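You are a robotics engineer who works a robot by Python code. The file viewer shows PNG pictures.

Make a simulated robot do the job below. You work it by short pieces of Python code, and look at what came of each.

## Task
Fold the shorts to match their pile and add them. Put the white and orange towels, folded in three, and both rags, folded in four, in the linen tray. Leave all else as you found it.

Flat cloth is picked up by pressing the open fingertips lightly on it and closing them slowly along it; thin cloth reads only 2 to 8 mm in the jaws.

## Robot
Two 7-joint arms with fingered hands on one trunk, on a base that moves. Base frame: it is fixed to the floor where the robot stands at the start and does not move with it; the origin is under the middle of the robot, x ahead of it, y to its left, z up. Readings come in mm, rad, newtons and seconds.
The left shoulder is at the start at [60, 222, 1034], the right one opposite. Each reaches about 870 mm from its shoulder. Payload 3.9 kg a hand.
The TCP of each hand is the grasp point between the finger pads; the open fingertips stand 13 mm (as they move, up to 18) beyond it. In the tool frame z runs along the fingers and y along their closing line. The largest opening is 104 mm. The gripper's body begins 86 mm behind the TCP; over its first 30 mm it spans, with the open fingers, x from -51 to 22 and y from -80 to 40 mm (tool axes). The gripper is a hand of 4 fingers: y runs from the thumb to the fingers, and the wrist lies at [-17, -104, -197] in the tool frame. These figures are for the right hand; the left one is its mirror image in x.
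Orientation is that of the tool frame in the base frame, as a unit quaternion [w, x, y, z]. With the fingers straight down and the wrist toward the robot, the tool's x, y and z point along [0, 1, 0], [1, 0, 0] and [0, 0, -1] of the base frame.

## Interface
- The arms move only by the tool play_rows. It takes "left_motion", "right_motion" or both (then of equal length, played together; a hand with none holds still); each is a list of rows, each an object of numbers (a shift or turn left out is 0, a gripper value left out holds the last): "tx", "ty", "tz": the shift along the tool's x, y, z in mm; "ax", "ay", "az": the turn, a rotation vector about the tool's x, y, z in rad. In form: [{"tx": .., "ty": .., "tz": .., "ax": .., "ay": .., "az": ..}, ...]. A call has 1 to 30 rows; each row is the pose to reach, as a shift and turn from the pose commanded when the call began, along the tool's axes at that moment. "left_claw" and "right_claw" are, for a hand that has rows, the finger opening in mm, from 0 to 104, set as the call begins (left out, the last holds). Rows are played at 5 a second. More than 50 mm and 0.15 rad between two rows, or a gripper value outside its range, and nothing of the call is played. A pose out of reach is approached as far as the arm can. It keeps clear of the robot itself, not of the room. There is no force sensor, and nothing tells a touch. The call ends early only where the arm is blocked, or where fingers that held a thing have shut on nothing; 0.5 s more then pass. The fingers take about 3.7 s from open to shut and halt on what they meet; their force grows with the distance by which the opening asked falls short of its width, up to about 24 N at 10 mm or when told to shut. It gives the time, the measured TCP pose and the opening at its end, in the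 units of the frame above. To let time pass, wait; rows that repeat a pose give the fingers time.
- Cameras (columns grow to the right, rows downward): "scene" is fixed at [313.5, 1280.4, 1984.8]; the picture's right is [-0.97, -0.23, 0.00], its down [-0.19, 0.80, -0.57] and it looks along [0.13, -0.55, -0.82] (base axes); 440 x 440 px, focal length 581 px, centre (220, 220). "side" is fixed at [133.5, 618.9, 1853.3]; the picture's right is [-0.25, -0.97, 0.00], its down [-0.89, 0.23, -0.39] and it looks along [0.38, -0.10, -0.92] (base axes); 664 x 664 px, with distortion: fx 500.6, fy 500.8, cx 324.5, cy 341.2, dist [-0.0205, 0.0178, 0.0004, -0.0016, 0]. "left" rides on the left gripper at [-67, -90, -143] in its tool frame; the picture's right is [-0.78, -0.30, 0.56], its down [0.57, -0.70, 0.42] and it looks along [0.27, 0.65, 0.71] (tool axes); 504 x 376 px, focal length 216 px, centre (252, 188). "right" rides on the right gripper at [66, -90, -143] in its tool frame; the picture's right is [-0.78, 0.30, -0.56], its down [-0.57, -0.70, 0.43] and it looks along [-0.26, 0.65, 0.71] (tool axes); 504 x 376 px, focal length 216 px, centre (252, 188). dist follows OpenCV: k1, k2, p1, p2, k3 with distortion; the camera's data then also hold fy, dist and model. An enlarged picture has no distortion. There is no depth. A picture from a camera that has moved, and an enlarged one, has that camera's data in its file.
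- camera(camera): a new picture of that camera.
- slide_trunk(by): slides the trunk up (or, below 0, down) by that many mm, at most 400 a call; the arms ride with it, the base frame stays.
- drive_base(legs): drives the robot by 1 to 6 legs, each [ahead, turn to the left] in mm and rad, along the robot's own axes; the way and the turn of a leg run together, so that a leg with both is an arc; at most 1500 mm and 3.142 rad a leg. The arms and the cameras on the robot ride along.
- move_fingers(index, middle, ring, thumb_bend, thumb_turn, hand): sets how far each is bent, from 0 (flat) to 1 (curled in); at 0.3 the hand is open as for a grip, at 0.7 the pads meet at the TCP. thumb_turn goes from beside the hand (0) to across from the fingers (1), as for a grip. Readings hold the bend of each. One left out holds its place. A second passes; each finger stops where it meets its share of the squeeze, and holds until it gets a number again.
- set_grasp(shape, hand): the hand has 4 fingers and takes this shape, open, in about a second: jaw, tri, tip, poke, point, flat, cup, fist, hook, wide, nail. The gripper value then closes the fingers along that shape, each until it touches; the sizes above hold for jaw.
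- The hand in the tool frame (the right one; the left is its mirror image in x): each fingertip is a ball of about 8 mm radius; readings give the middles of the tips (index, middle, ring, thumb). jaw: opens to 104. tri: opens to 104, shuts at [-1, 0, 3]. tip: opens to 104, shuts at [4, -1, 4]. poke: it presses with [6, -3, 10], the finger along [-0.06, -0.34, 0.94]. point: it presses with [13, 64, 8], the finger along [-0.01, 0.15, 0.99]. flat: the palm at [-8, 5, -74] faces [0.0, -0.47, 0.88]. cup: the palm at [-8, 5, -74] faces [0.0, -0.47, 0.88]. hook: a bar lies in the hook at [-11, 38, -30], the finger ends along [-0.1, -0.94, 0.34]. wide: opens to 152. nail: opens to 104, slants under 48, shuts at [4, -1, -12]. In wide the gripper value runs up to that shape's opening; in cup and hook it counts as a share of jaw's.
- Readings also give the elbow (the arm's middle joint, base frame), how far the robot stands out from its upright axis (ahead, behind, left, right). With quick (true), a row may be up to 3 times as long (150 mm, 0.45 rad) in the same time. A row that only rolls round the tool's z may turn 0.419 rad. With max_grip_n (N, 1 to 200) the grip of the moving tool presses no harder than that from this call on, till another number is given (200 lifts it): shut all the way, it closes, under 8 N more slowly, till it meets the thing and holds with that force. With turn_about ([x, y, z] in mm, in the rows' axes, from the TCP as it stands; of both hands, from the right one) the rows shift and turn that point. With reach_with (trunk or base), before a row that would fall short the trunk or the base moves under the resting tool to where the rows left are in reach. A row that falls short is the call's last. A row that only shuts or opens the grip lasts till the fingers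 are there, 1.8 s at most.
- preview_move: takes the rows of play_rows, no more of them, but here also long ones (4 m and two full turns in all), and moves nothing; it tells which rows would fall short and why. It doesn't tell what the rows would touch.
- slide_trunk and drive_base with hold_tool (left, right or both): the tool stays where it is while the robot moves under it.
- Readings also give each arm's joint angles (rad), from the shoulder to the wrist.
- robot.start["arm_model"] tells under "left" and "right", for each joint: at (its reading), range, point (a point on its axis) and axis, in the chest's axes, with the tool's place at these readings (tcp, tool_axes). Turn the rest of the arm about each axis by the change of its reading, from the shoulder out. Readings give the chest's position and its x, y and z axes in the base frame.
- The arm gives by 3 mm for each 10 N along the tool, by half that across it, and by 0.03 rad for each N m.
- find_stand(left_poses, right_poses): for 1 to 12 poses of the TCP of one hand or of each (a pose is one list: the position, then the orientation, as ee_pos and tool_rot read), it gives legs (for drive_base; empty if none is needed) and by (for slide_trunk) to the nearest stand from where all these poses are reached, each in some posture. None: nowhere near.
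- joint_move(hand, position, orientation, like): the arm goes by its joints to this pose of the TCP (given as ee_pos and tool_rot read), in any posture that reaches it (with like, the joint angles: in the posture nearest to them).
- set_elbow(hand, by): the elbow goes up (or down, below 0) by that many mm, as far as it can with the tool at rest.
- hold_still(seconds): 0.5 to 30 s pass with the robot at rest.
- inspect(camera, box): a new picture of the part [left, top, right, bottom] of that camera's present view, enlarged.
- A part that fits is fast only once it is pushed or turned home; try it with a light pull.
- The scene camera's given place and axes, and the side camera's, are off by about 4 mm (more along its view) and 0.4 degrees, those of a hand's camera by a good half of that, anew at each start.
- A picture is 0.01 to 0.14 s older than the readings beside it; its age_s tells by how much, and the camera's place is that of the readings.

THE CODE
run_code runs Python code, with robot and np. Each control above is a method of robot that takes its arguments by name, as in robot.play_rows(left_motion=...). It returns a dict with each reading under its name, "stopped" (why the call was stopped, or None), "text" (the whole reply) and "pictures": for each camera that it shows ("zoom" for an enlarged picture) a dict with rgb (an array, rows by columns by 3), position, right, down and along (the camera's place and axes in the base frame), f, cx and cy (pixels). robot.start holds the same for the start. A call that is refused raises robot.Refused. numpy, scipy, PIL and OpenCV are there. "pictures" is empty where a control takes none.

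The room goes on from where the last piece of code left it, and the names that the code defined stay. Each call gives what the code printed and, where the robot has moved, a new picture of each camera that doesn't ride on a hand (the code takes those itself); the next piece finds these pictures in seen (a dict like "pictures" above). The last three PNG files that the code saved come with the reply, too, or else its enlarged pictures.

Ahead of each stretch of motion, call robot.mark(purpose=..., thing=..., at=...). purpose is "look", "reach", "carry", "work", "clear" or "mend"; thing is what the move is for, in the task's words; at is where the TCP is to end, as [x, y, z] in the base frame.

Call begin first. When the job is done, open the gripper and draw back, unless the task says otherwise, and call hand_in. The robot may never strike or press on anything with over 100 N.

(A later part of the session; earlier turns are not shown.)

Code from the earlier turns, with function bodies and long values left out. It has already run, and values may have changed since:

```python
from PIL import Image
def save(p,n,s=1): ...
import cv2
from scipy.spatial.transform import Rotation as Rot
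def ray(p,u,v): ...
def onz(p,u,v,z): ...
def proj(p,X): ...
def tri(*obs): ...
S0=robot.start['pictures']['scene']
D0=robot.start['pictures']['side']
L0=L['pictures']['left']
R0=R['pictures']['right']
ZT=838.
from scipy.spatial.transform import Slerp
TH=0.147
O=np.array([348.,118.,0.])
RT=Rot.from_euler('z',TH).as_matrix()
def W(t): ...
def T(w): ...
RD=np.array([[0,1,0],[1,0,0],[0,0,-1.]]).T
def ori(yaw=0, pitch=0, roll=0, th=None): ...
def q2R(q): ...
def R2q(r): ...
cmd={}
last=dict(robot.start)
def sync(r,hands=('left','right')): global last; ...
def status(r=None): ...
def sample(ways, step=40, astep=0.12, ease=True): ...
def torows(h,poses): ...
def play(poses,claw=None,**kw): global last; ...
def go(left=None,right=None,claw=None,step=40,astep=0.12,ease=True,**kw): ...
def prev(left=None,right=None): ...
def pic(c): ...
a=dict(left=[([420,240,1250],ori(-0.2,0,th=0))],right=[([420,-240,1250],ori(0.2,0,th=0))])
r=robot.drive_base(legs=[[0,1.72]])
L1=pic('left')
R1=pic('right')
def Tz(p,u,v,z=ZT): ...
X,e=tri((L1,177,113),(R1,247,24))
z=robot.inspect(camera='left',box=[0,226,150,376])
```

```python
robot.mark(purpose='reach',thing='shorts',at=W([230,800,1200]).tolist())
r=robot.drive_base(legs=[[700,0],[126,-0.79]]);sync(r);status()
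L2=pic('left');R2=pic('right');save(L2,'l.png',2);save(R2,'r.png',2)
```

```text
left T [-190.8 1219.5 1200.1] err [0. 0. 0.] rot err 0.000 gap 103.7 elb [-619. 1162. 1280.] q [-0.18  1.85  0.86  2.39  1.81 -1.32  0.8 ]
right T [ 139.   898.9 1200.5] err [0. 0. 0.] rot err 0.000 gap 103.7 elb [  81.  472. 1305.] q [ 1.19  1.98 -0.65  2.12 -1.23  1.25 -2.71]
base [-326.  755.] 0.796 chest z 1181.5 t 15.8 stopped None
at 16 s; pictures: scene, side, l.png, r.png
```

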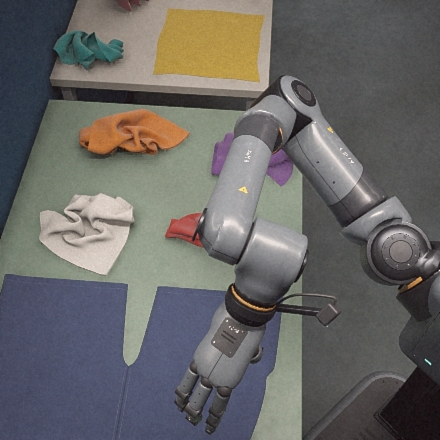

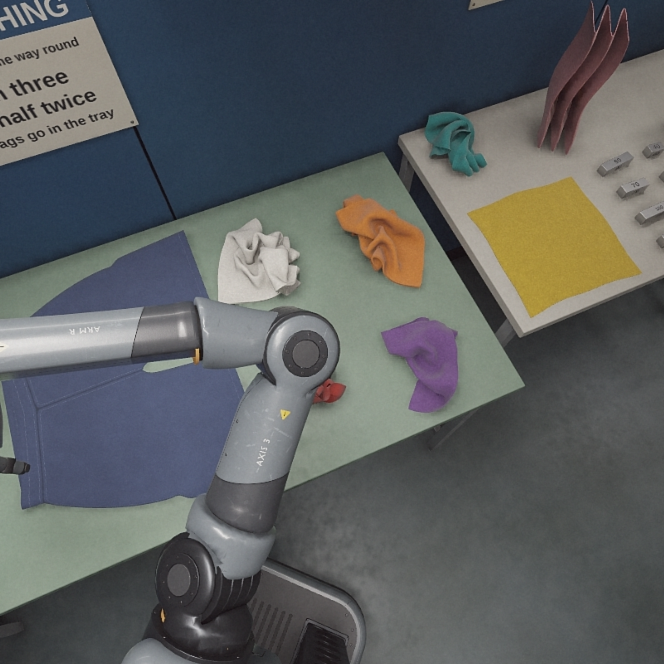

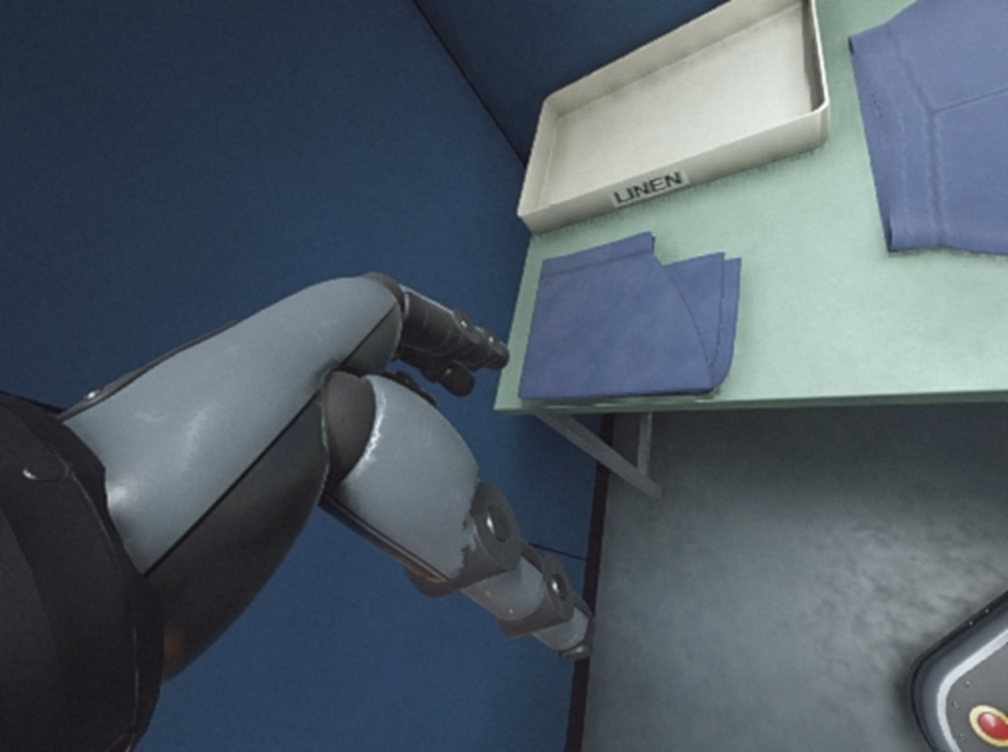

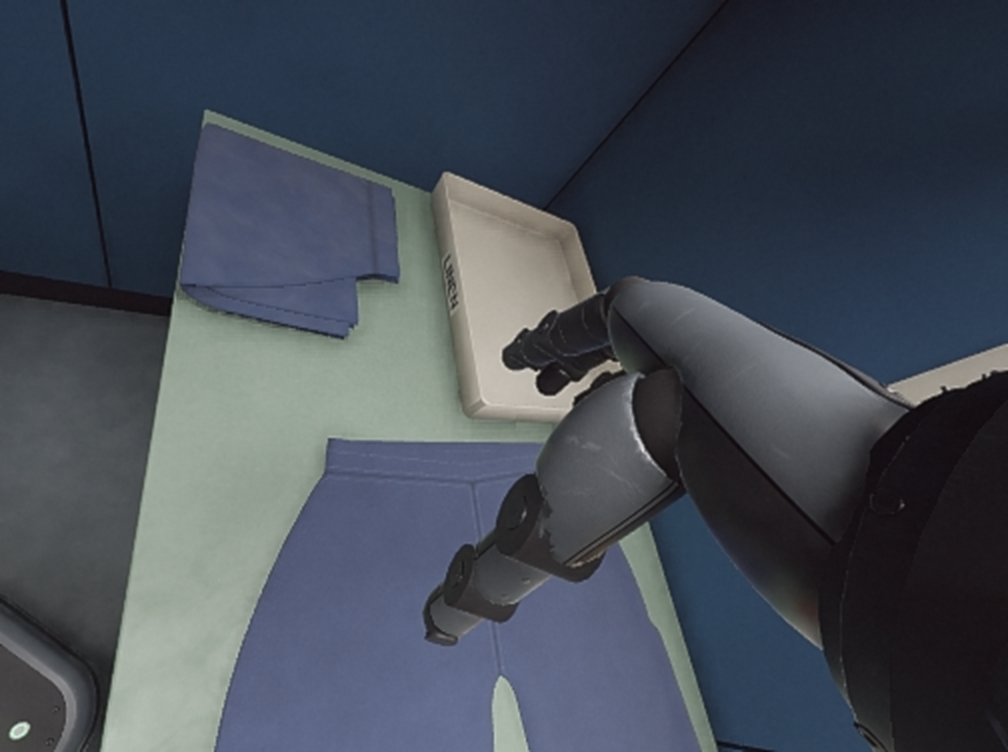

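```python
from PIL import ImageDraw
def top(p,U=(0,720),V=(0,1600),z=None,s=1.0,grid=100,name=None,pts=None):
    # top view: up = +U (away), left = +V
    z=ZT if z is None else z
    H=int((U[1]-U[0])*s);Wd=int((V[1]-V[0])*s)
    uu,vv=np.meshgrid(U[1]-(np.arange(H)+.5)/s,V[1]-(np.arange(Wd)+.5)/s,indexing='ij')
    X=np.stack([uu,vv,np.full_like(uu,z)],-1).reshape(-1,3)@RT.T+O
    px=proj(p,X).astype(np.float32).reshape(H,Wd,2)-0.5
    im=cv2.remap(p['rgb'],px[...,0],px[...,1],cv2.INTER_CUBIC)
    im=Image.fromarray(im)
    if grid:
        d=ImageDraw.Draw(im)
        for u in range(int(np.ceil(U[0]/grid))*grid,int(U[1])+1,grid):
            y=(U[1]-u)*s;d.text((2,y),str(u),fill=(255,255,0))
            for v in range(int(np.ceil(V[0]/grid))*grid,int(V[1])+1,grid):
                x=(V[1]-v)*s;d.line([x-3,y,x+3,y],fill=(255,255,0));d.line([x,y-3,x,y+3],fill=(255,255,0))
        for v in range(int(np.ceil(V[0]/grid))*grid,int(V[1])+1,grid): d.text(((V[1]-v)*s+2,2),str(v),fill=(255,255,0))
        for q in pts or []:
            x,y=(V[1]-q[1])*s,(U[1]-q[0])*s;d.ellipse([x-3,y-3,x+3,y+3],outline=(0,255,255))
    if name: im.save(name)
    return im
def zoom(c,cx,cy,half,name=None,s=1.5):
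    n={'side':(664,664),'scene':(440,440)}.get(c,(504,376));a=1 if c in('side','scene') else 504/376
    hx=half*a;cx=min(max(cx,hx),n[0]-hx);cy=min(max(cy,half),n[1]-half)
    p=robot.inspect(camera=c,box=[int(cx-hx),int(cy-half),int(cx+hx),int(cy+half)])['pictures']['zoom']
    if name: save(p,name,s)
    return p
def hcat(ims,name):
    Wd=sum(i.width for i in ims);H=max(i.height for i in ims);o=Image.new('RGB',(Wd,H));x=0
    for i in ims:o.paste(i,(x,0));x+=i.width
    o.save(name)
zl=zoom('left',315,160,60,'z1.png',2);zr=zoom('right',145,112,65,'z2.png',2)
print(zl['rgb'].shape)
hcat([top(L2,(-50,720),(950,1600),s=1.1),top(R2,(-50,720),(950,1600),s=1.1)],'t.png')
```

```text
(376, 504, 3)
at 16 s; pictures: z1.png, z2.png, t.png
```

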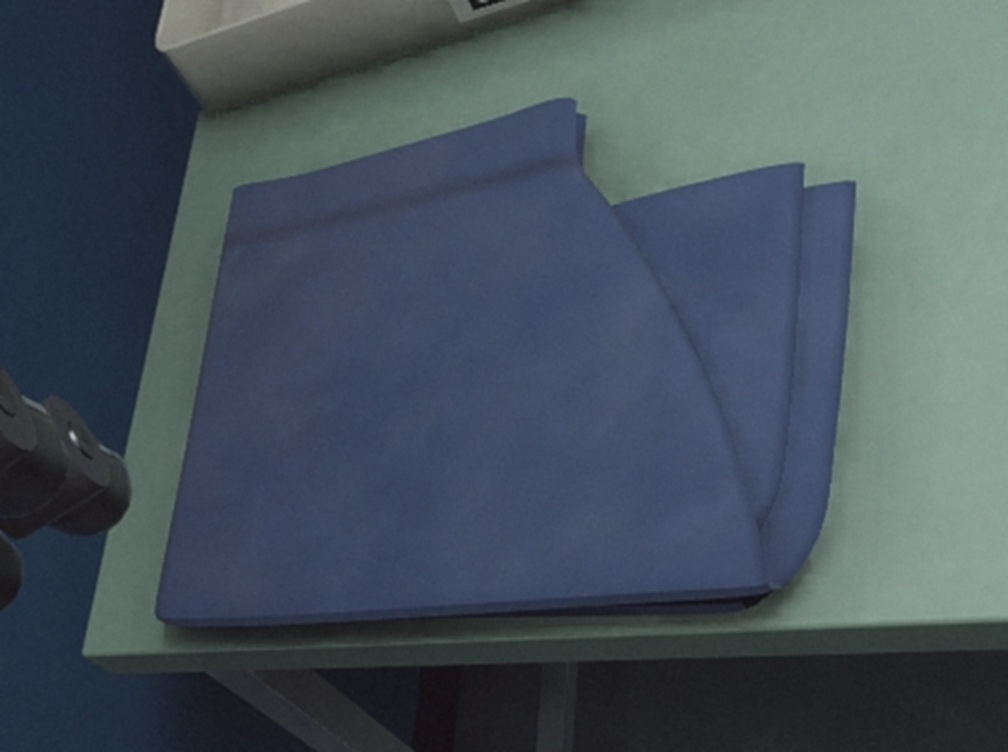

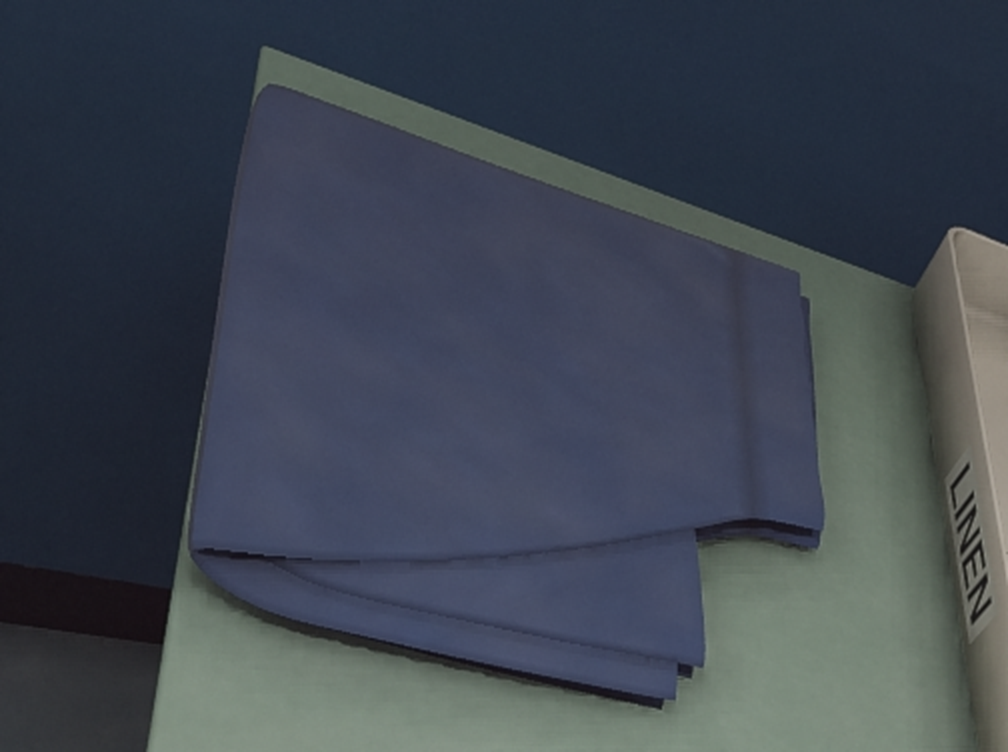

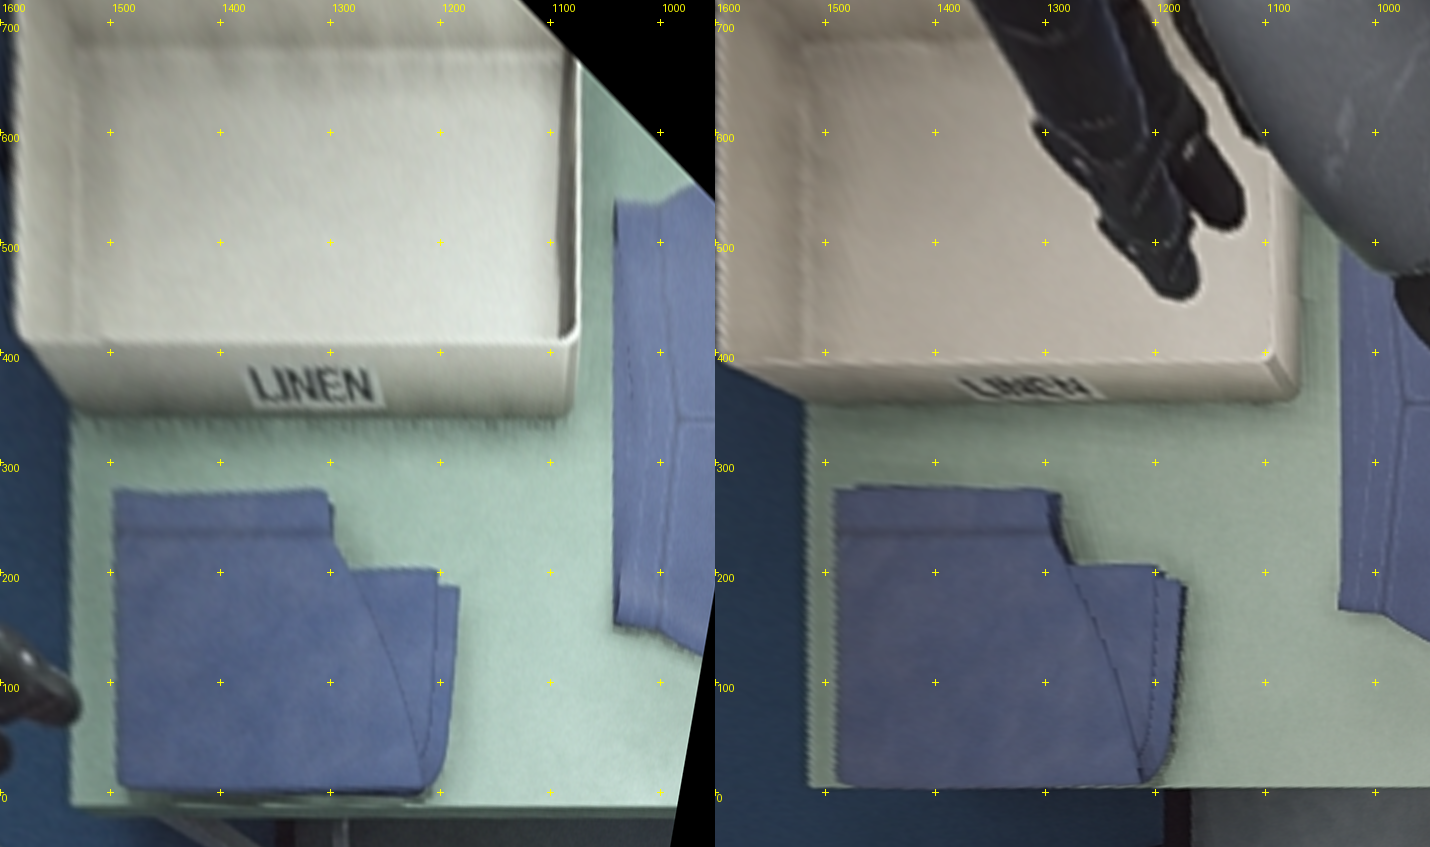

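```python
import time
S2=seen['scene'];D2=seen['side']
def crop(p,u,v,h=14,s=8):
    im=Image.fromarray(p['rgb']).crop((int(u)-h,int(v)-h,int(u)+h,int(v)+h)).resize((2*h*s,2*h*s),Image.BICUBIC)
    d=ImageDraw.Draw(im);x=(u-int(u)+h)*s;y=(v-int(v)+h)*s
    d.line([x-4,y,x+4,y],fill=(255,0,0));d.line([x,y-4,x,y+4],fill=(255,0,0));return im
def sheet(items,name,n=6,h=12,s=8):
    w=2*h*s;o=Image.new('RGB',(n*w,((len(items)-1)//n+1)*w))
    for i,(lab,p,u,v) in enumerate(items):
        c=crop(p,u,v,h,s);ImageDraw.Draw(c).text((2,2),f'{lab} {u},{v}',fill=(255,255,0));o.paste(c,(i%n*w,i//n*w))
    o.save(name)
P=dict(S0=S0,D0=D0,L0=L0,R0=R0,L1=L1,R1=R1,L2=L2,R2=R2)
obs={
'tFR':[('S0',50,100),('D0',385,152),('L0',283,2),('R0',229,47.5)],
'tNR':[('S0',303,114.5),('D0',525,385)],
'tNL':[('L1',274,21),('L2',247.5,204),('R2',103,54.5)],
'h1':[('S0',283,294),('D0',274,471),('L0',220,342)],
'h2':[('S0',157,286),('D0',230,352),('R1',320,327)],
'h3':[('S0',127,284),('D0',219,326),('R1',335,344)],
'h4':[('S0',5,274),('D0',184,231)],
'cr':[('S0',130,366),('D0',143,370),('R1',337,281),('R2',250,337.5)],
'w1':[('D0',22,509),('L2',444.5,125.5),('R2',164.5,219)],
'wc':[('D0',39,408),('L2',466,56),('R2',237,242)],
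'y1':[('S0',156,73),('D0',468,213),('R0',239,113.5)],
'y2':[('S0',259,81),('D0',531,317),('R0',174,267)],
'sg':[('D0',132,122),('L0',55.5,60)],
'wt':[('S0',107,274),('D0',219,304),('R1',347,360)],
}
sheet([(k+' '+c,P[c],u,v) for k in obs for c,u,v in obs[k]],'t.png',n=7)
```

```text
at 16 s; pictures: t.png
```

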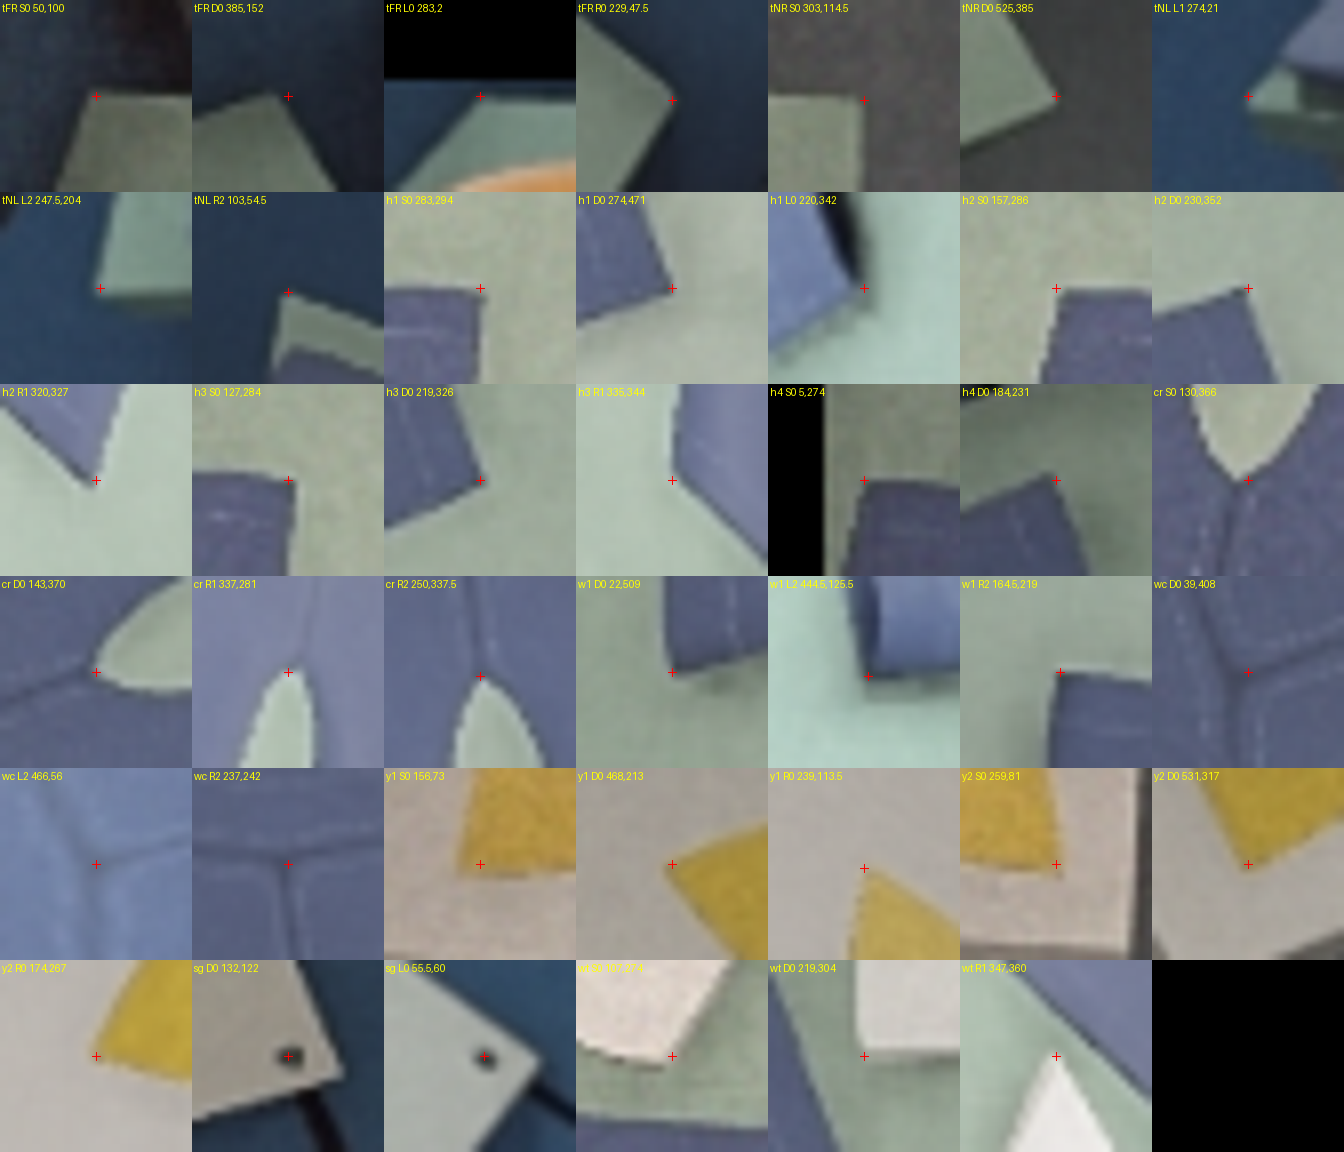

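```python
from scipy.optimize import least_squares
obs={
'tFR':[('S0',49.3,99.8),('D0',383.6,151.6),('L0',283,2),('R0',229.2,47.2)],
'tNR':[('S0',303,114.2),('D0',525.2,385.4)],
'tNL':[('L1',273.8,21.2),('L2',246.9,204.6),('R2',102.5,54.4)],
'h1':[('S0',283.5,294.5),('D0',274,471.3),('L0',219.3,342)],
'h2':[('S0',157.8,286),('D0',229.5,352),('R1',319.6,328.2)],
'h3':[('S0',128,284),('D0',219.4,326.6),('R1',335,344)],
'h4':[('S0',5,274),('D0',183.8,230.2)],
'cr':[('S0',129,366),('D0',142.8,370),('R1',337.7,280.6),('R2',250.3,337.6)],
'w1':[('D0',21.6,509.2),('L2',444.3,126),('R2',164.2,219)],
'wc':[('D0',37.8,409.3),('L2',465.8,56.3),('R2',236.6,241.2)],
'y1':[('S0',153.3,74.6),('D0',467.2,213.1),('R0',239.4,113.5)],
'y2':[('S0',260,82),('D0',531,318),('R0',173.8,267.1)],
'sg':[('D0',132.2,122.1),('L0',55.7,60.3)],
'wt':[('S0',106,275.4),('D0',218.4,303.8),('R1',347,359.6)],
}
flat={'tFR':0,'tNR':0,'tNL':0,'h1':5,'h2':5,'h3':5,'h4':5,'cr':4,'w1':6,'wc':6}
def corr(p,x):
    q=dict(p);A=np.array([p['right'],p['down'],p['along']],float).T
    B=A@Rot.from_rotvec(x[3:6]).as_matrix()
    q['position']=np.array(p['position'],float)+A@x[:3];q['right'],q['down'],q['along']=B.T
    return q
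cams=['S','D','L','R']
def ba(obs,flat,known=[],zprior=None):
    names=list(obs);pics=sorted({c for k in obs for c,_,_ in obs[k] if c[0] in'LR'})
    X0=np.array([tri(*[(P[c],u,v) for c,u,v in obs[k]])[0] for k in names])
    def unpack(x):
        C={c:x[6*i:6*i+6] for i,c in enumerate(cams)};o=24
        E={c:x[o+6*i:o+6*i+6] for i,c in enumerate(pics)};o+=6*len(pics)
        return C,E,x[o],x[o+1:].reshape(-1,3)
    def res(x,show=False):
        C,E,zt,X=unpack(x);r=[]
        for c in cams:
            s=[3,3,5,.005,.005,.005] if c in'SD' else [1.8,1.8,2.5,.003,.003,.003]
            r+=list(C[c]/s)
        for c in pics:r+=list(E[c]/[2,2,2,.003,.003,.003])
        for k,Xk in zip(names,X):
            for c,u,v in obs[k]:
                e=proj(corr(P[c],C[c[0]]+E.get(c,0)),Xk)[0]-[u,v];r+=list(e/0.5)
                if show and np.abs(e).max()>.8:print(k,c,e.round(1))
            if k in flat:r.append((Xk[2]-zt-flat[k])/(0.5 if flat[k]==0 else 2))
        for c,u,v,Xk,sg in known: r+=list((proj(corr(P[c],C[c[0]]),Xk)[0]-[u,v])/sg)
        if zprior:r.append((zt-zprior[0])/zprior[1])
        return np.array(r)
    x=least_squares(res,np.r_[np.zeros(24+6*len(pics)),838,X0.ravel()],loss='soft_l1',x_scale='jac').x
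    res(x,True);C,E,zt,X=unpack(x)
    return C,E,zt,dict(zip(names,X))
C,E,zt,X=ba(obs,flat)
print(zt)
for c in C:print(c,C[c][:3].round(1),C[c][3:].round(4))
for c in E:print(c,E[c][:3].round(1),E[c][3:].round(4))
for k in X:print(k,T(X[k]).round(1))
```

```text
h3 R1 [-0.2 -1. ]
820.4267835264275
S [ 2.5  4.  -6.4] [-0.0053  0.0008  0.001 ]
D [ 1.9 -0.6 -3.6] [ 0.0016  0.0004 -0.0006]
L [ 0.6 -1.8  2.4] [0.0015 0.003  0.0006]
R [-1.7 -0.4 -2.2] [ 0.0011 -0.0018  0.0043]
L0 [ 0.5 -2.7  0.6] [0.0042 0.0018 0.0011]
L1 [-0.1  0.4  0.4] [-0.0024 -0.0004 -0.0001]
L2 [ 0.3 -0.4  0.2] [ 0.0008  0.001  -0.0003]
R0 [-1.3 -1.3 -0.6] [ 0.0025 -0.0014 -0.0004]
R1 [-0.1  0.4  0.2] [-0.0003  0.0001  0.0007]
R2 [-0.4  0.3 -0.6] [-0.0007 -0.0004  0.0031]
tFR [715.   -9.3 820.3]
tNR [ -1.3  -9.2 820.5]
tNL [-1.0000e-01  1.5454e+03  8.2040e+02]
h1 [ 40.3 558.4 826.5]
h2 [322.1 558.7 825.3]
h3 [390.7 558.7 825.2]
h4 [673.6 557.8 826.3]
cr [356.  747.3 823.7]
w1 [ 163.6 1038.8  828. ]
wc [356.9 976.5 825. ]
y1 [426.1 -91.7 861.4]
y2 [122.8 -83.3 862. ]
sg [ 716.8  568.5 1130.3]
wt [443.  543.6 830.2]
at 16 s; pictures: none, as the robot has not moved
```

```python
ZT=820.5
CAL={'scene':C['S'],'side':C['D'],'left':C['L'],'right':C['R']}
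def cal(p,c): return corr(p,CAL[c])
def pic(c): return cal(robot.camera(camera=c)['pictures'][c],c)
def zoom(c,cx,cy,half,name=None,s=1.5):
    n={'side':(664,664),'scene':(440,440)}.get(c,(504,376));a=1 if c in('side','scene') else 504/376
    hx=half*a;cx=min(max(cx,hx),n[0]-hx);cy=min(max(cy,half),n[1]-half)
    p=robot.inspect(camera=c,box=[int(cx-hx),int(cy-half),int(cx+hx),int(cy+half)])['pictures']['zoom']
    if name: save(p,name,s)
    return p
print({k:v for k,v in zl.items() if k!='rgb'}); print({k:v for k,v in L2.items() if k!='rgb'})
def tips(r,h): return np.array(r[h+'_ee_pos'])+q2R(r[h+'_tool_rot']).apply(np.array(r[h+'_fingertips']))
it=[]
for lab,p,r,h in [('S0 L',cal(S0,'scene'),robot.start,'left'),('S0 R',cal(S0,'scene'),robot.start,'right'),('D0 R',cal(D0,'side'),robot.start,'right'),('S2 R',cal(S2,'scene'),last,'right'),('L2',cal(L2,'left'),last,'left'),('R2',cal(R2,'right'),last,'right')]:
    for i,(u,v) in enumerate(proj(p,tips(r,h))): it.append((lab+str(i),p,round(u,1),round(v,1)))
sheet(it,'t.png',n=8,h=12,s=7)
Lc=corr(L2,C['L']+E['L2']);Rc=corr(R2,C['R']+E['R2'])
def zc(z,full,fullc):
    # carry a camera correction over to its enlarged picture
    A=np.array([full['right'],full['down'],full['along']]).T;B=np.array([fullc['right'],fullc['down'],fullc['along']]).T
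    M=B@A.T;q=dict(z)
    for k in('right','down','along'):q[k]=M@np.array(z[k])
    q['position']=fullc['position'];return q
zlc=zc(zl,L2,Lc);zrc=zc(zr,R2,Rc)
for nm,a,b in [('NL',(157,610),(268,86)),('FL',(236,187),(800,272)),('FR',(575,99),(823,528)),('hem up',(803,163),(705,665)),('hem low',(855,181),(677,698)),('NR',(772,584),(197,549)),('tray rim NL',(160,48),(955,229))]:
    Xk,e=tri((zlc,a[0]/2,a[1]/2),(zrc,b[0]/2,b[1]/2));print(nm,T(Xk).round(1),e)
Xk,e=tri((Lc,412,52),(Rc,239,203));print('rim NR',T(Xk),e)
print('wall',Tz(corr(L1,C['L']),290,120,0),Tz(corr(L1,C['L']),290,127,0),Tz(Lc,293,300,0),Tz(Rc,40,150,0))
```

```text
{'position': array([ -40.2, 1187.4, 1343.5]), 'right': array([ 0.3093, -0.7705, -0.5573]), 'down': array([-0.9035, -0.0553, -0.4249]), 'along': array([ 0.2966,  0.635 , -0.7133]), 'f': 676.3, 'cx': 56.3, 'cy': 275.7, 'age_s': 0.09}
{'position': array([ -40.2, 1187.4, 1343.5]), 'right': array([ 0.3093, -0.7705, -0.5573]), 'down': array([-0.9035, -0.0553, -0.4249]), 'along': array([ 0.2966,  0.635 , -0.7133]), 'f': 216.0, 'cx': 252.0, 'cy': 188.0, 'age_s': 0.09}
NL [   7.1 1477.6  852.3] [1.5, 1.5]
FL [ 269.4 1484.7  847.8] [0.2, 0.2]
FR [ 269.1 1296.5  844.8] [0.4, 0.4]
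hem up [ 202.5 1198.4  841.4] [0.0, 0.0]
hem low [ 189.6 1179.5  838.3] [0.0, 0.0]
NR [   5.3 1209.3  847.5] [0.4, 0.4]
tray rim NL [ 364.9 1536.8  878.6] [0.1, 0.1]
rim NR [ 354.02132735 1074.6361011   883.4       ] [7.4, 7.4]
wall [-141. 1831.    0.] [-192. 1763.    0.] [-278. 1720.    0.] [-246. 1700.    0.]
at 16 s; pictures: t.png
```

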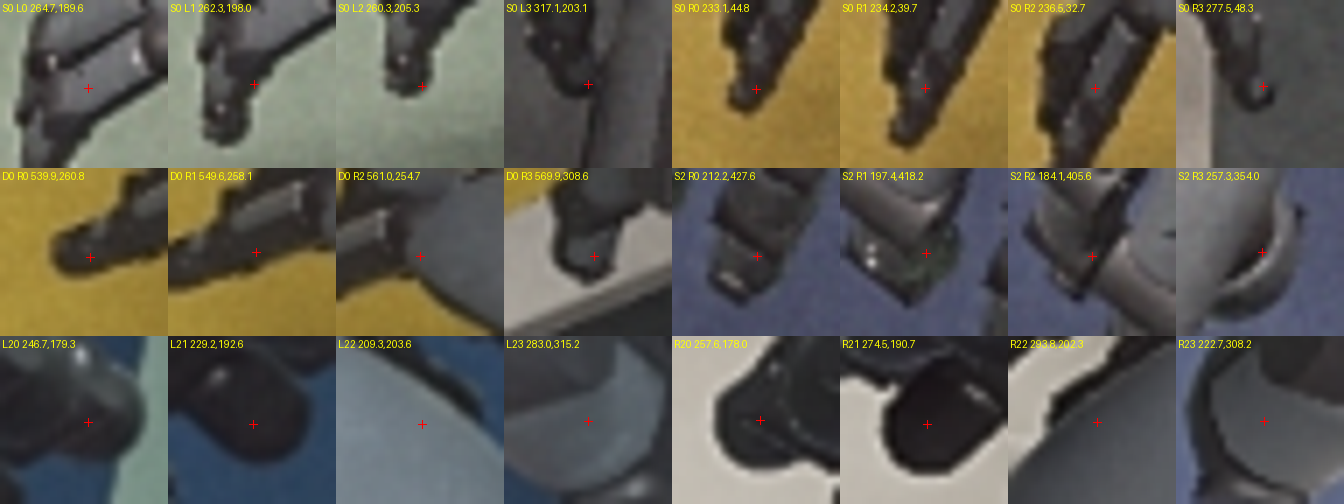

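```python
AM=robot.start['arm_model']
def fk(h,q):
    m=AM[h];R=np.eye(3);t=np.zeros(3);pts=[];ax=[]
    for i in range(7):
        p=np.array(m['point'][i]);a=np.array(m['axis'][i]);a=a/np.linalg.norm(a)
        pts.append(R@p+t);ax.append(R@a)
        Ri=Rot.from_rotvec(a*(q[i]-m['at'][i])).as_matrix()
        t=t+R@(p-Ri@p);R=R@Ri
    return R@np.array(m['tcp'])+t,R@np.array(m['tool_axes']).T,np.array(pts),np.array(ax)
def ik(h,p,Rm,q0,it=80):
    lo,hi=np.array(AM[h]['range']).T;lo=lo+.06;hi=hi-.06;q=np.clip(np.array(q0,float),lo,hi)
    for _ in range(it):
        x,R,pts,ax=fk(h,q);e=np.r_[p-x,300*Rot.from_matrix(Rm@R.T).as_rotvec()]
        if np.linalg.norm(e)<.5:break
        J=np.r_[np.cross(ax,x-pts).T,300*ax.T]
        dq=J.T@np.linalg.solve(J@J.T+200*np.eye(6),e)
        blk=((q<=lo+1e-6)&(dq<0))|((q>=hi-1e-6)&(dq>0))
        if blk.any():J[:,blk]=0;dq=J.T@np.linalg.solve(J@J.T+200*np.eye(6),e)
        q=np.clip(q+dq*min(1,.3/max(1e-9,np.abs(dq).max())),lo,hi)
    return q,np.linalg.norm(e),pts
QN={'left':[.5,1.3,1.0,1.8,1.6,-1.4,1.2],'right':[.5,1.3,-1.0,1.8,-1.6,1.4,-1.2]}
def reach(h,rel,yaw=0,pitch=0,roll=0,cz=1181,q0=None):
    q,e,pts=ik(h,np.array(rel,float)-[0,0,cz],ori(yaw,pitch,roll,th=0).as_matrix(),QN[h] if q0 is None else q0)
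    return round(e),q.round(2),(pts[3]+[0,0,cz]).round()
for cz in(1100,1181,1260):
  for pitch in(0,.2,.6):
    print(cz,pitch,[(x,reach('right',[x,-222,836],0,pitch,cz=cz)[0]) for x in(200,250,300,350,400,450,500,700,740,770,800,830,860)])
Sc=cal(S0,'scene')
for u,v in[(370,155),(378,162),(400,164),(376,72)]:
    o,d=ray(Sc,u,v);print([(o+d*(y-o[1])/d[1]).round() for y in(130,60,0)])
```

```text
1100 0 [(200, 145), (250, 97), (300, 156), (350, 151), (400, 0), (450, 0), (500, 0), (700, 0), (740, 0), (770, 0), (800, 3), (830, 24), (860, 59)]
1100 0.2 [(200, 181), (250, 200), (300, 104), (350, 55), (400, 29), (450, 0), (500, 0), (700, 0), (740, 0), (770, 0), (800, 0), (830, 0), (860, 18)]
1100 0.6 [(200, 401), (250, 108), (300, 75), (350, 58), (400, 39), (450, 48), (500, 12), (700, 78), (740, 11), (770, 9), (800, 5), (830, 1), (860, 0)]
1181 0 [(200, 123), (250, 133), (300, 44), (350, 13), (400, 0), (450, 0), (500, 0), (700, 0), (740, 0), (770, 0), (800, 12), (830, 33), (860, 64)]
1181 0.2 [(200, 92), (250, 62), (300, 46), (350, 25), (400, 1), (450, 0), (500, 0), (700, 0), (740, 0), (770, 0), (800, 0), (830, 8), (860, 31)]
1181 0.6 [(200, 121), (250, 77), (300, 65), (350, 47), (400, 51), (450, 23), (500, 23), (700, 24), (740, 92), (770, 82), (800, 52), (830, 1), (860, 0)]
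1260 0 [(200, 30), (250, 9), (300, 4), (350, 3), (400, 0), (450, 0), (500, 0), (700, 0), (740, 0), (770, 7), (800, 29), (830, 51), (860, 78)]
1260 0.2 [(200, 60), (250, 21), (300, 15), (350, 14), (400, 88), (450, 87), (500, 11), (700, 0), (740, 0), (770, 0), (800, 6), (830, 29), (860, 56)]
1260 0.6 [(200, 116), (250, 92), (300, 74), (350, 65), (400, 67), (450, 70), (500, 72), (700, 60), (740, 53), (770, 10), (800, 96), (830, 18), (860, 50)]
[array([140., 130., 727.]), array([130.,  60., 651.]), array([121.,   0., 585.])]
[array([113., 130., 704.]), array([101.,  60., 626.]), array([ 91.,   0., 559.])]
[array([ 52., 130., 711.]), array([ 37.,  60., 634.]), array([ 23.,   0., 568.])]
[array([ 188.,  130., 1022.]), array([181.,  60., 964.]), array([175.,   0., 914.])]
at 16 s; pictures: none, as the robot has not moved
```

```python
_A={h:(np.array(AM[h]['point']),np.array(AM[h]['axis'])/np.linalg.norm(AM[h]['axis'],axis=1)[:,None],np.array(AM[h]['at']),np.array(AM[h]['tcp']),np.array(AM[h]['tool_axes']).T,np.array(AM[h]['range'])) for h in AM}
def skew(a): return np.array([[0,-a[2],a[1]],[a[2],0,-a[0]],[-a[1],a[0],0]])
def fkb(h,Q):
    Pp,Ax,at,tcp,TA,_=_A[h];n=len(Q);R=np.tile(np.eye(3),(n,1,1));t=np.zeros((n,3));pts=np.zeros((n,7,3));ax=np.zeros((n,7,3))
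    for i in range(7):
        pts[:,i]=R@Pp[i]+t;ax[:,i]=R@Ax[i];K=skew(Ax[i]);d=(Q[:,i]-at[i])[:,None,None]
        Ri=np.eye(3)+np.sin(d)*K+(1-np.cos(d))*(K@K)
        t=t+np.einsum('nij,nj->ni',R,Pp[i]-Ri@Pp[i]);R=R@Ri
    return R@tcp+t,R@TA,pts,ax
def ikb(h,p,Rm,Q,it=60):
    lo,hi=_A[h][5].T;lo=lo+.05;hi=hi-.05;Q=np.clip(Q,lo,hi)
    for _ in range(it):
        x,R,pts,ax=fkb(h,Q);e=np.c_[p-x,300*Rot.from_matrix(Rm@R.transpose(0,2,1)).as_rotvec()]
        J=np.concatenate([np.cross(ax,x[:,None]-pts),300*ax],2).transpose(0,2,1)
        for k in range(2):
            dq=np.einsum('nij,ni->nj',J,np.linalg.solve(J@J.transpose(0,2,1)+150*np.eye(6),e[...,None])[...,0])
            blk=((Q<=lo+1e-6)&(dq<0))|((Q>=hi-1e-6)&(dq>0));J=J*(~blk)[:,None,:]
        Q=np.clip(Q+dq*np.minimum(1,.4/np.maximum(1e-9,np.abs(dq).max(1)))[:,None],lo,hi)
    return Q,np.linalg.norm(e,axis=1),pts
rng=np.random.default_rng(0)
def reach(h,rel,yaw=0,pitch=0,roll=0,cz=1181,n=40,full=False):
    Q=np.array(QN[h])+rng.normal(0,.7,(n,7))
    Q,e,pts=ikb(h,np.array(rel,float)-[0,0,cz],ori(yaw,pitch,roll,th=0).as_matrix(),Q)
    el=pts[:,3]+[0,0,cz];s=1 if h=='left' else -1
    ok=(el[:,2]>ZT+70)&(s*el[:,1]>230)&(s*Q[:,5]<0)
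    if full: return Q[ok&(e<1)],el[ok&(e<1)]
    return int(e[ok].min()) if ok.any() else -1
for cz in(1181,1260):
  for yaw in(0,.5):
   for pitch in(0,.3,.6):
    print(cz,yaw,pitch,[(x,reach('right',[x,-222,836],yaw,pitch,cz=cz)) for x in(250,300,350,400,500,600,700,780,810,840,870)])
```

```text
1181 0 0 [(250, 63), (300, 37), (350, 0), (400, 0), (500, 0), (600, 0), (700, 0), (780, 0), (810, 2), (840, 40), (870, 63)]
1181 0 0.3 [(250, 58), (300, 38), (350, 13), (400, 4), (500, 5), (600, 0), (700, 0), (780, 0), (810, 0), (840, 0), (870, 27)]
1181 0 0.6 [(250, 58), (300, 32), (350, 20), (400, 20), (500, 0), (600, 0), (700, 27), (780, 14), (810, 5), (840, 0), (870, 262)]
1181 0.5 0 [(250, 24), (300, 0), (350, 0), (400, 0), (500, 0), (600, 0), (700, 0), (780, 0), (810, 25), (840, 47), (870, 81)]
1181 0.5 0.3 [(250, 31), (300, 0), (350, 0), (400, 0), (500, 0), (600, 0), (700, 0), (780, 0), (810, 0), (840, 21), (870, 69)]
1181 0.5 0.6 [(250, 34), (300, 0), (350, 0), (400, 0), (500, 0), (600, 0), (700, 0), (780, 0), (810, 0), (840, 4), (870, 48)]
1260 0 0 [(250, 6), (300, 2), (350, 1), (400, 0), (500, 0), (600, 0), (700, 0), (780, 13), (810, 35), (840, 58), (870, 150)]
1260 0 0.3 [(250, 12), (300, 0), (350, 0), (400, 8), (500, 20), (600, 16), (700, 0), (780, 0), (810, 3), (840, 27), (870, 52)]
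1260 0 0.6 [(250, 0), (300, 0), (350, 0), (400, 0), (500, 0), (600, 0), (700, 0), (780, 0), (810, 0), (840, 292), (870, 108)]
1260 0.5 0 [(250, 0), (300, 0), (350, 0), (400, 0), (500, 0), (600, 0), (700, 0), (780, 26), (810, 55), (840, 72), (870, 124)]
1260 0.5 0.3 [(250, 0), (300, 0), (350, 0), (400, 0), (500, 0), (600, 0), (700, 0), (780, 0), (810, 23), (840, 100), (870, 76)]
1260 0.5 0.6 [(250, 0), (300, 0), (350, 0), (400, 0), (500, 0), (600, 0), (700, 0), (780, 0), (810, 26), (840, 58), (870, 112)]
at 16 s; pictures: none, as the robot has not moved
```

```python
for u,v in[(387.5,112),(391,119),(408,122),(393,55)]:
    o,d=ray(Sc,u,v);print([(o+d*(y-o[1])/d[1]).round() for y in(130,90,50,0)])
def marks(p,pts,name,s=2,col=(255,0,0)):
    im=Image.fromarray(p['rgb']).resize((int(p['rgb'].shape[1]*s),int(p['rgb'].shape[0]*s)),Image.LANCZOS);d=ImageDraw.Draw(im)
    for i,(u,v) in enumerate(proj(p,pts)*s): d.ellipse([u-3,v-3,u+3,v+3],outline=col);d.text((u+4,v),str(i),fill=(255,255,0))
    if name: im.save(name)
    return im
pts=[[100,100,800],[100,100,900],[100,100,1000],[100,0,800],[100,0,1000],[0,100,800]]
marks(Sc,pts,'a.png');marks(cal(D0,'side'),pts,'b.png',1.5)
```

```text
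[array([132., 130., 899.]), array([126.,  90., 862.]), array([119.,  50., 824.]), array([112.,   0., 777.])]
[array([117., 130., 877.]), array([111.,  90., 839.]), array([104.,  50., 800.]), array([ 96.,   0., 752.])]
[array([ 73., 130., 876.]), array([ 65.,  90., 838.]), array([ 57.,  50., 799.]), array([ 47.,   0., 751.])]
[array([ 161.,  130., 1079.]), array([ 156.,   90., 1048.]), array([ 151.,   50., 1016.]), array([145.,   0., 977.])]
at 16 s; pictures: a.png, b.png
```

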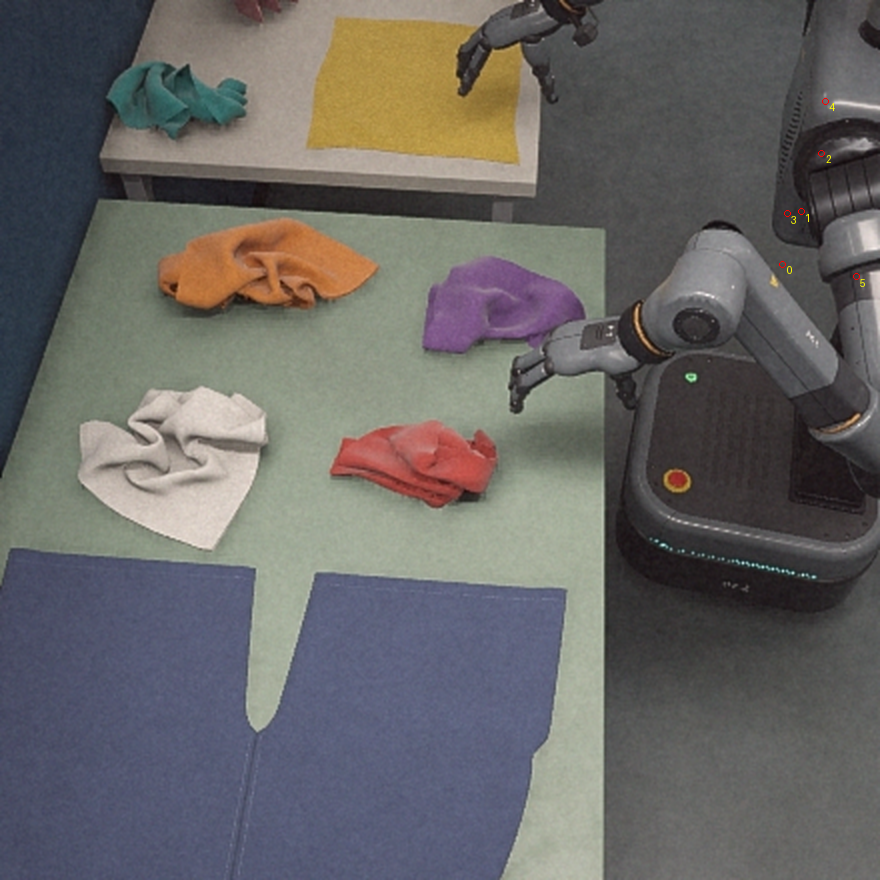

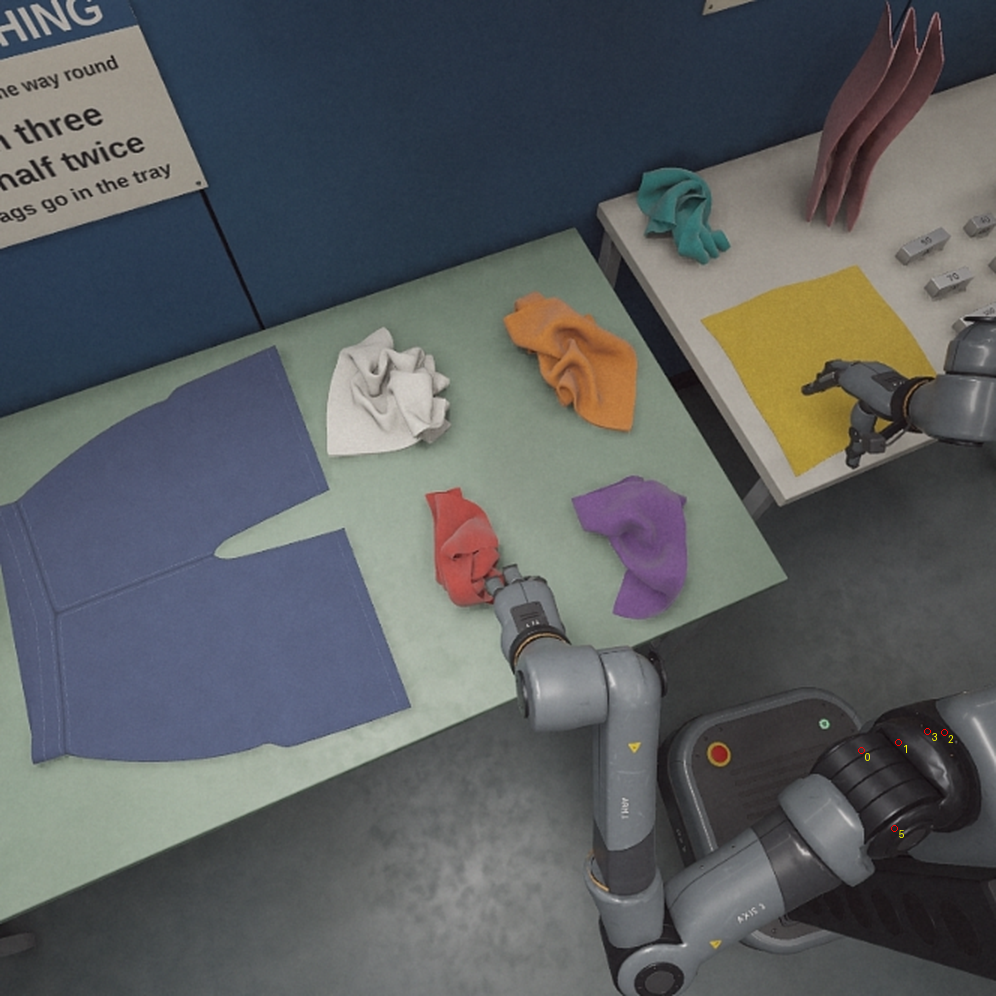

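```python
r=robot.drive_base(legs=[[119,-0.796],[89,0]]);sync(r);status()
L3=pic('left');R3=pic('right');save(L3,'l.png',2);save(R3,'r.png',2)
```

```text
left T [ 296.  1031.1 1200.4] err [0. 0. 0.] rot err 0.000 gap 103.7 elb [ -46. 1295. 1281.] q [-0.18  1.85  0.86  2.39  1.81 -1.32  0.81]
right T [ 301.   571.5 1201. ] err [0. 0. 0.] rot err 0.000 gap 103.7 elb [ -42.  312. 1306.] q [ 1.19  1.98 -0.65  2.12 -1.22  1.25 -2.71]
base [-128.  801.] 0.014 chest z 1181.5 t 19.6 stopped None
at 20 s; pictures: scene, side, l.png, r.png
```

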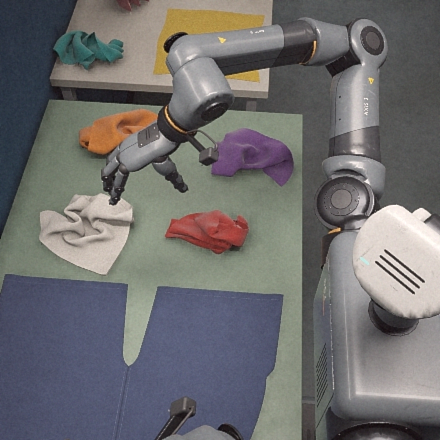

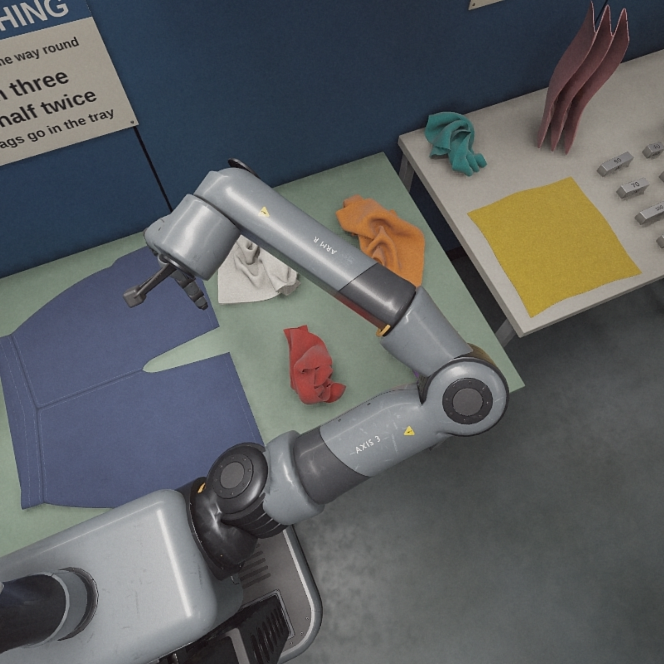

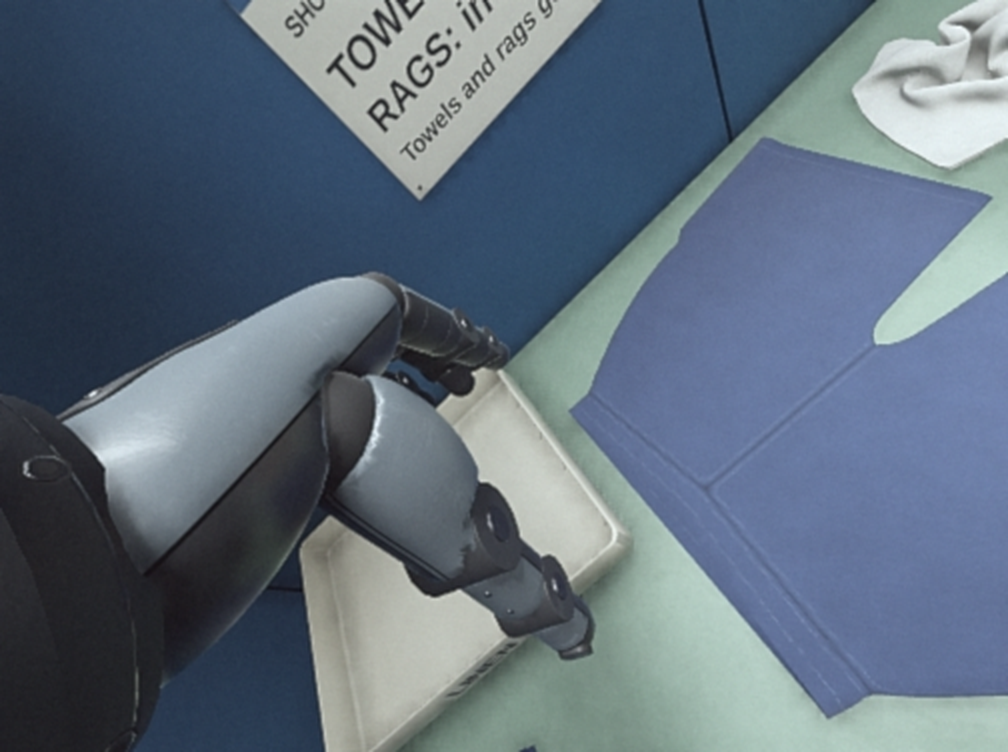

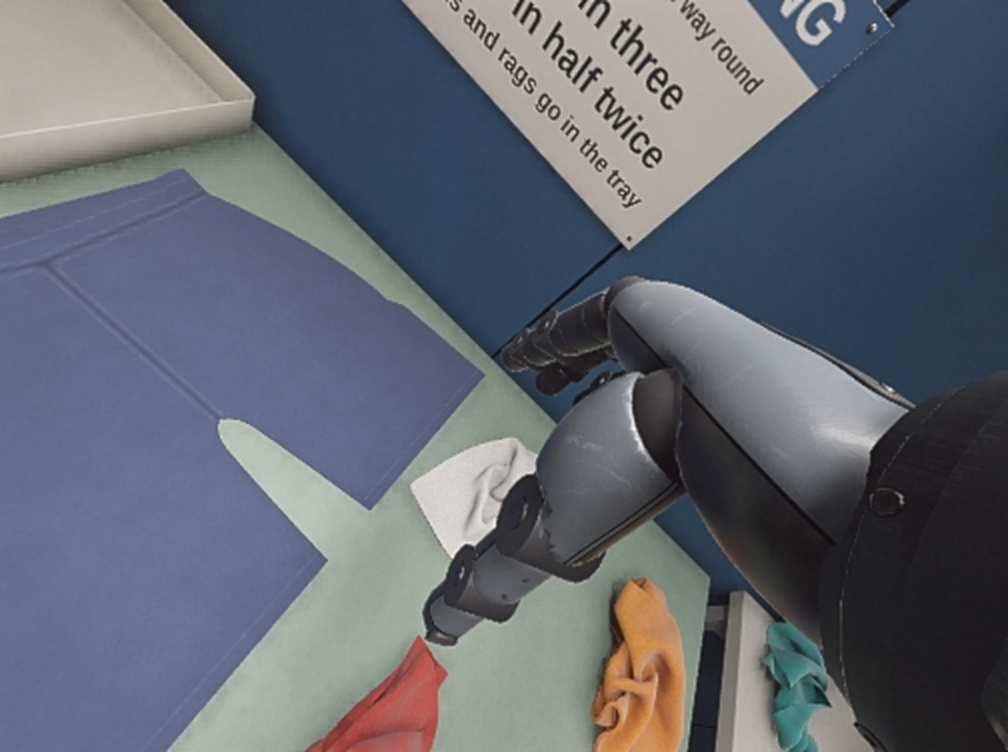

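```python
L3r=robot.camera(camera='left')['pictures']['left'];R3r=robot.camera(camera='right')['pictures']['right']
P['L3']=L3r;P['R3']=R3r;S3=seen['scene'];D3=seen['side'];r3=dict(last)
new={'h4':[('L3',381.5,68.5),('R3',241,188)],'h3':[('L3',496.5,98.5),('R3',185.5,255)],'cr':[('L3',438,172),('R3',110,210)],'h2':[('R3',163.5,280)],
'w1':[('L3',414,359)],'wc':[('L3',354.5,243.5),('R3',23,131.5)],'w2':[('L3',284.5,205.5),('R3',91.5,84.3)],'sg':[('R3',314.5,119.5)],'tFR':[('R3',355,289)],'wt':[('L3',474,84.5),('R3',205,243)]}
it=[(k+' '+c,P[c],u,v) for k in new for c,u,v in new[k]]
Sz=zoom('scene',150,175,50);Szc=cal(Sz,'scene')
sheet(it,'t.png',n=6)
marks(Szc,tips(last,'right'),'a.png',2)
Dz=zoom('side',180,275,55);marks(cal(Dz,'side'),tips(last,'right'),'b.png',1)
```

```text
at 20 s; pictures: t.png, a.png, b.png
```

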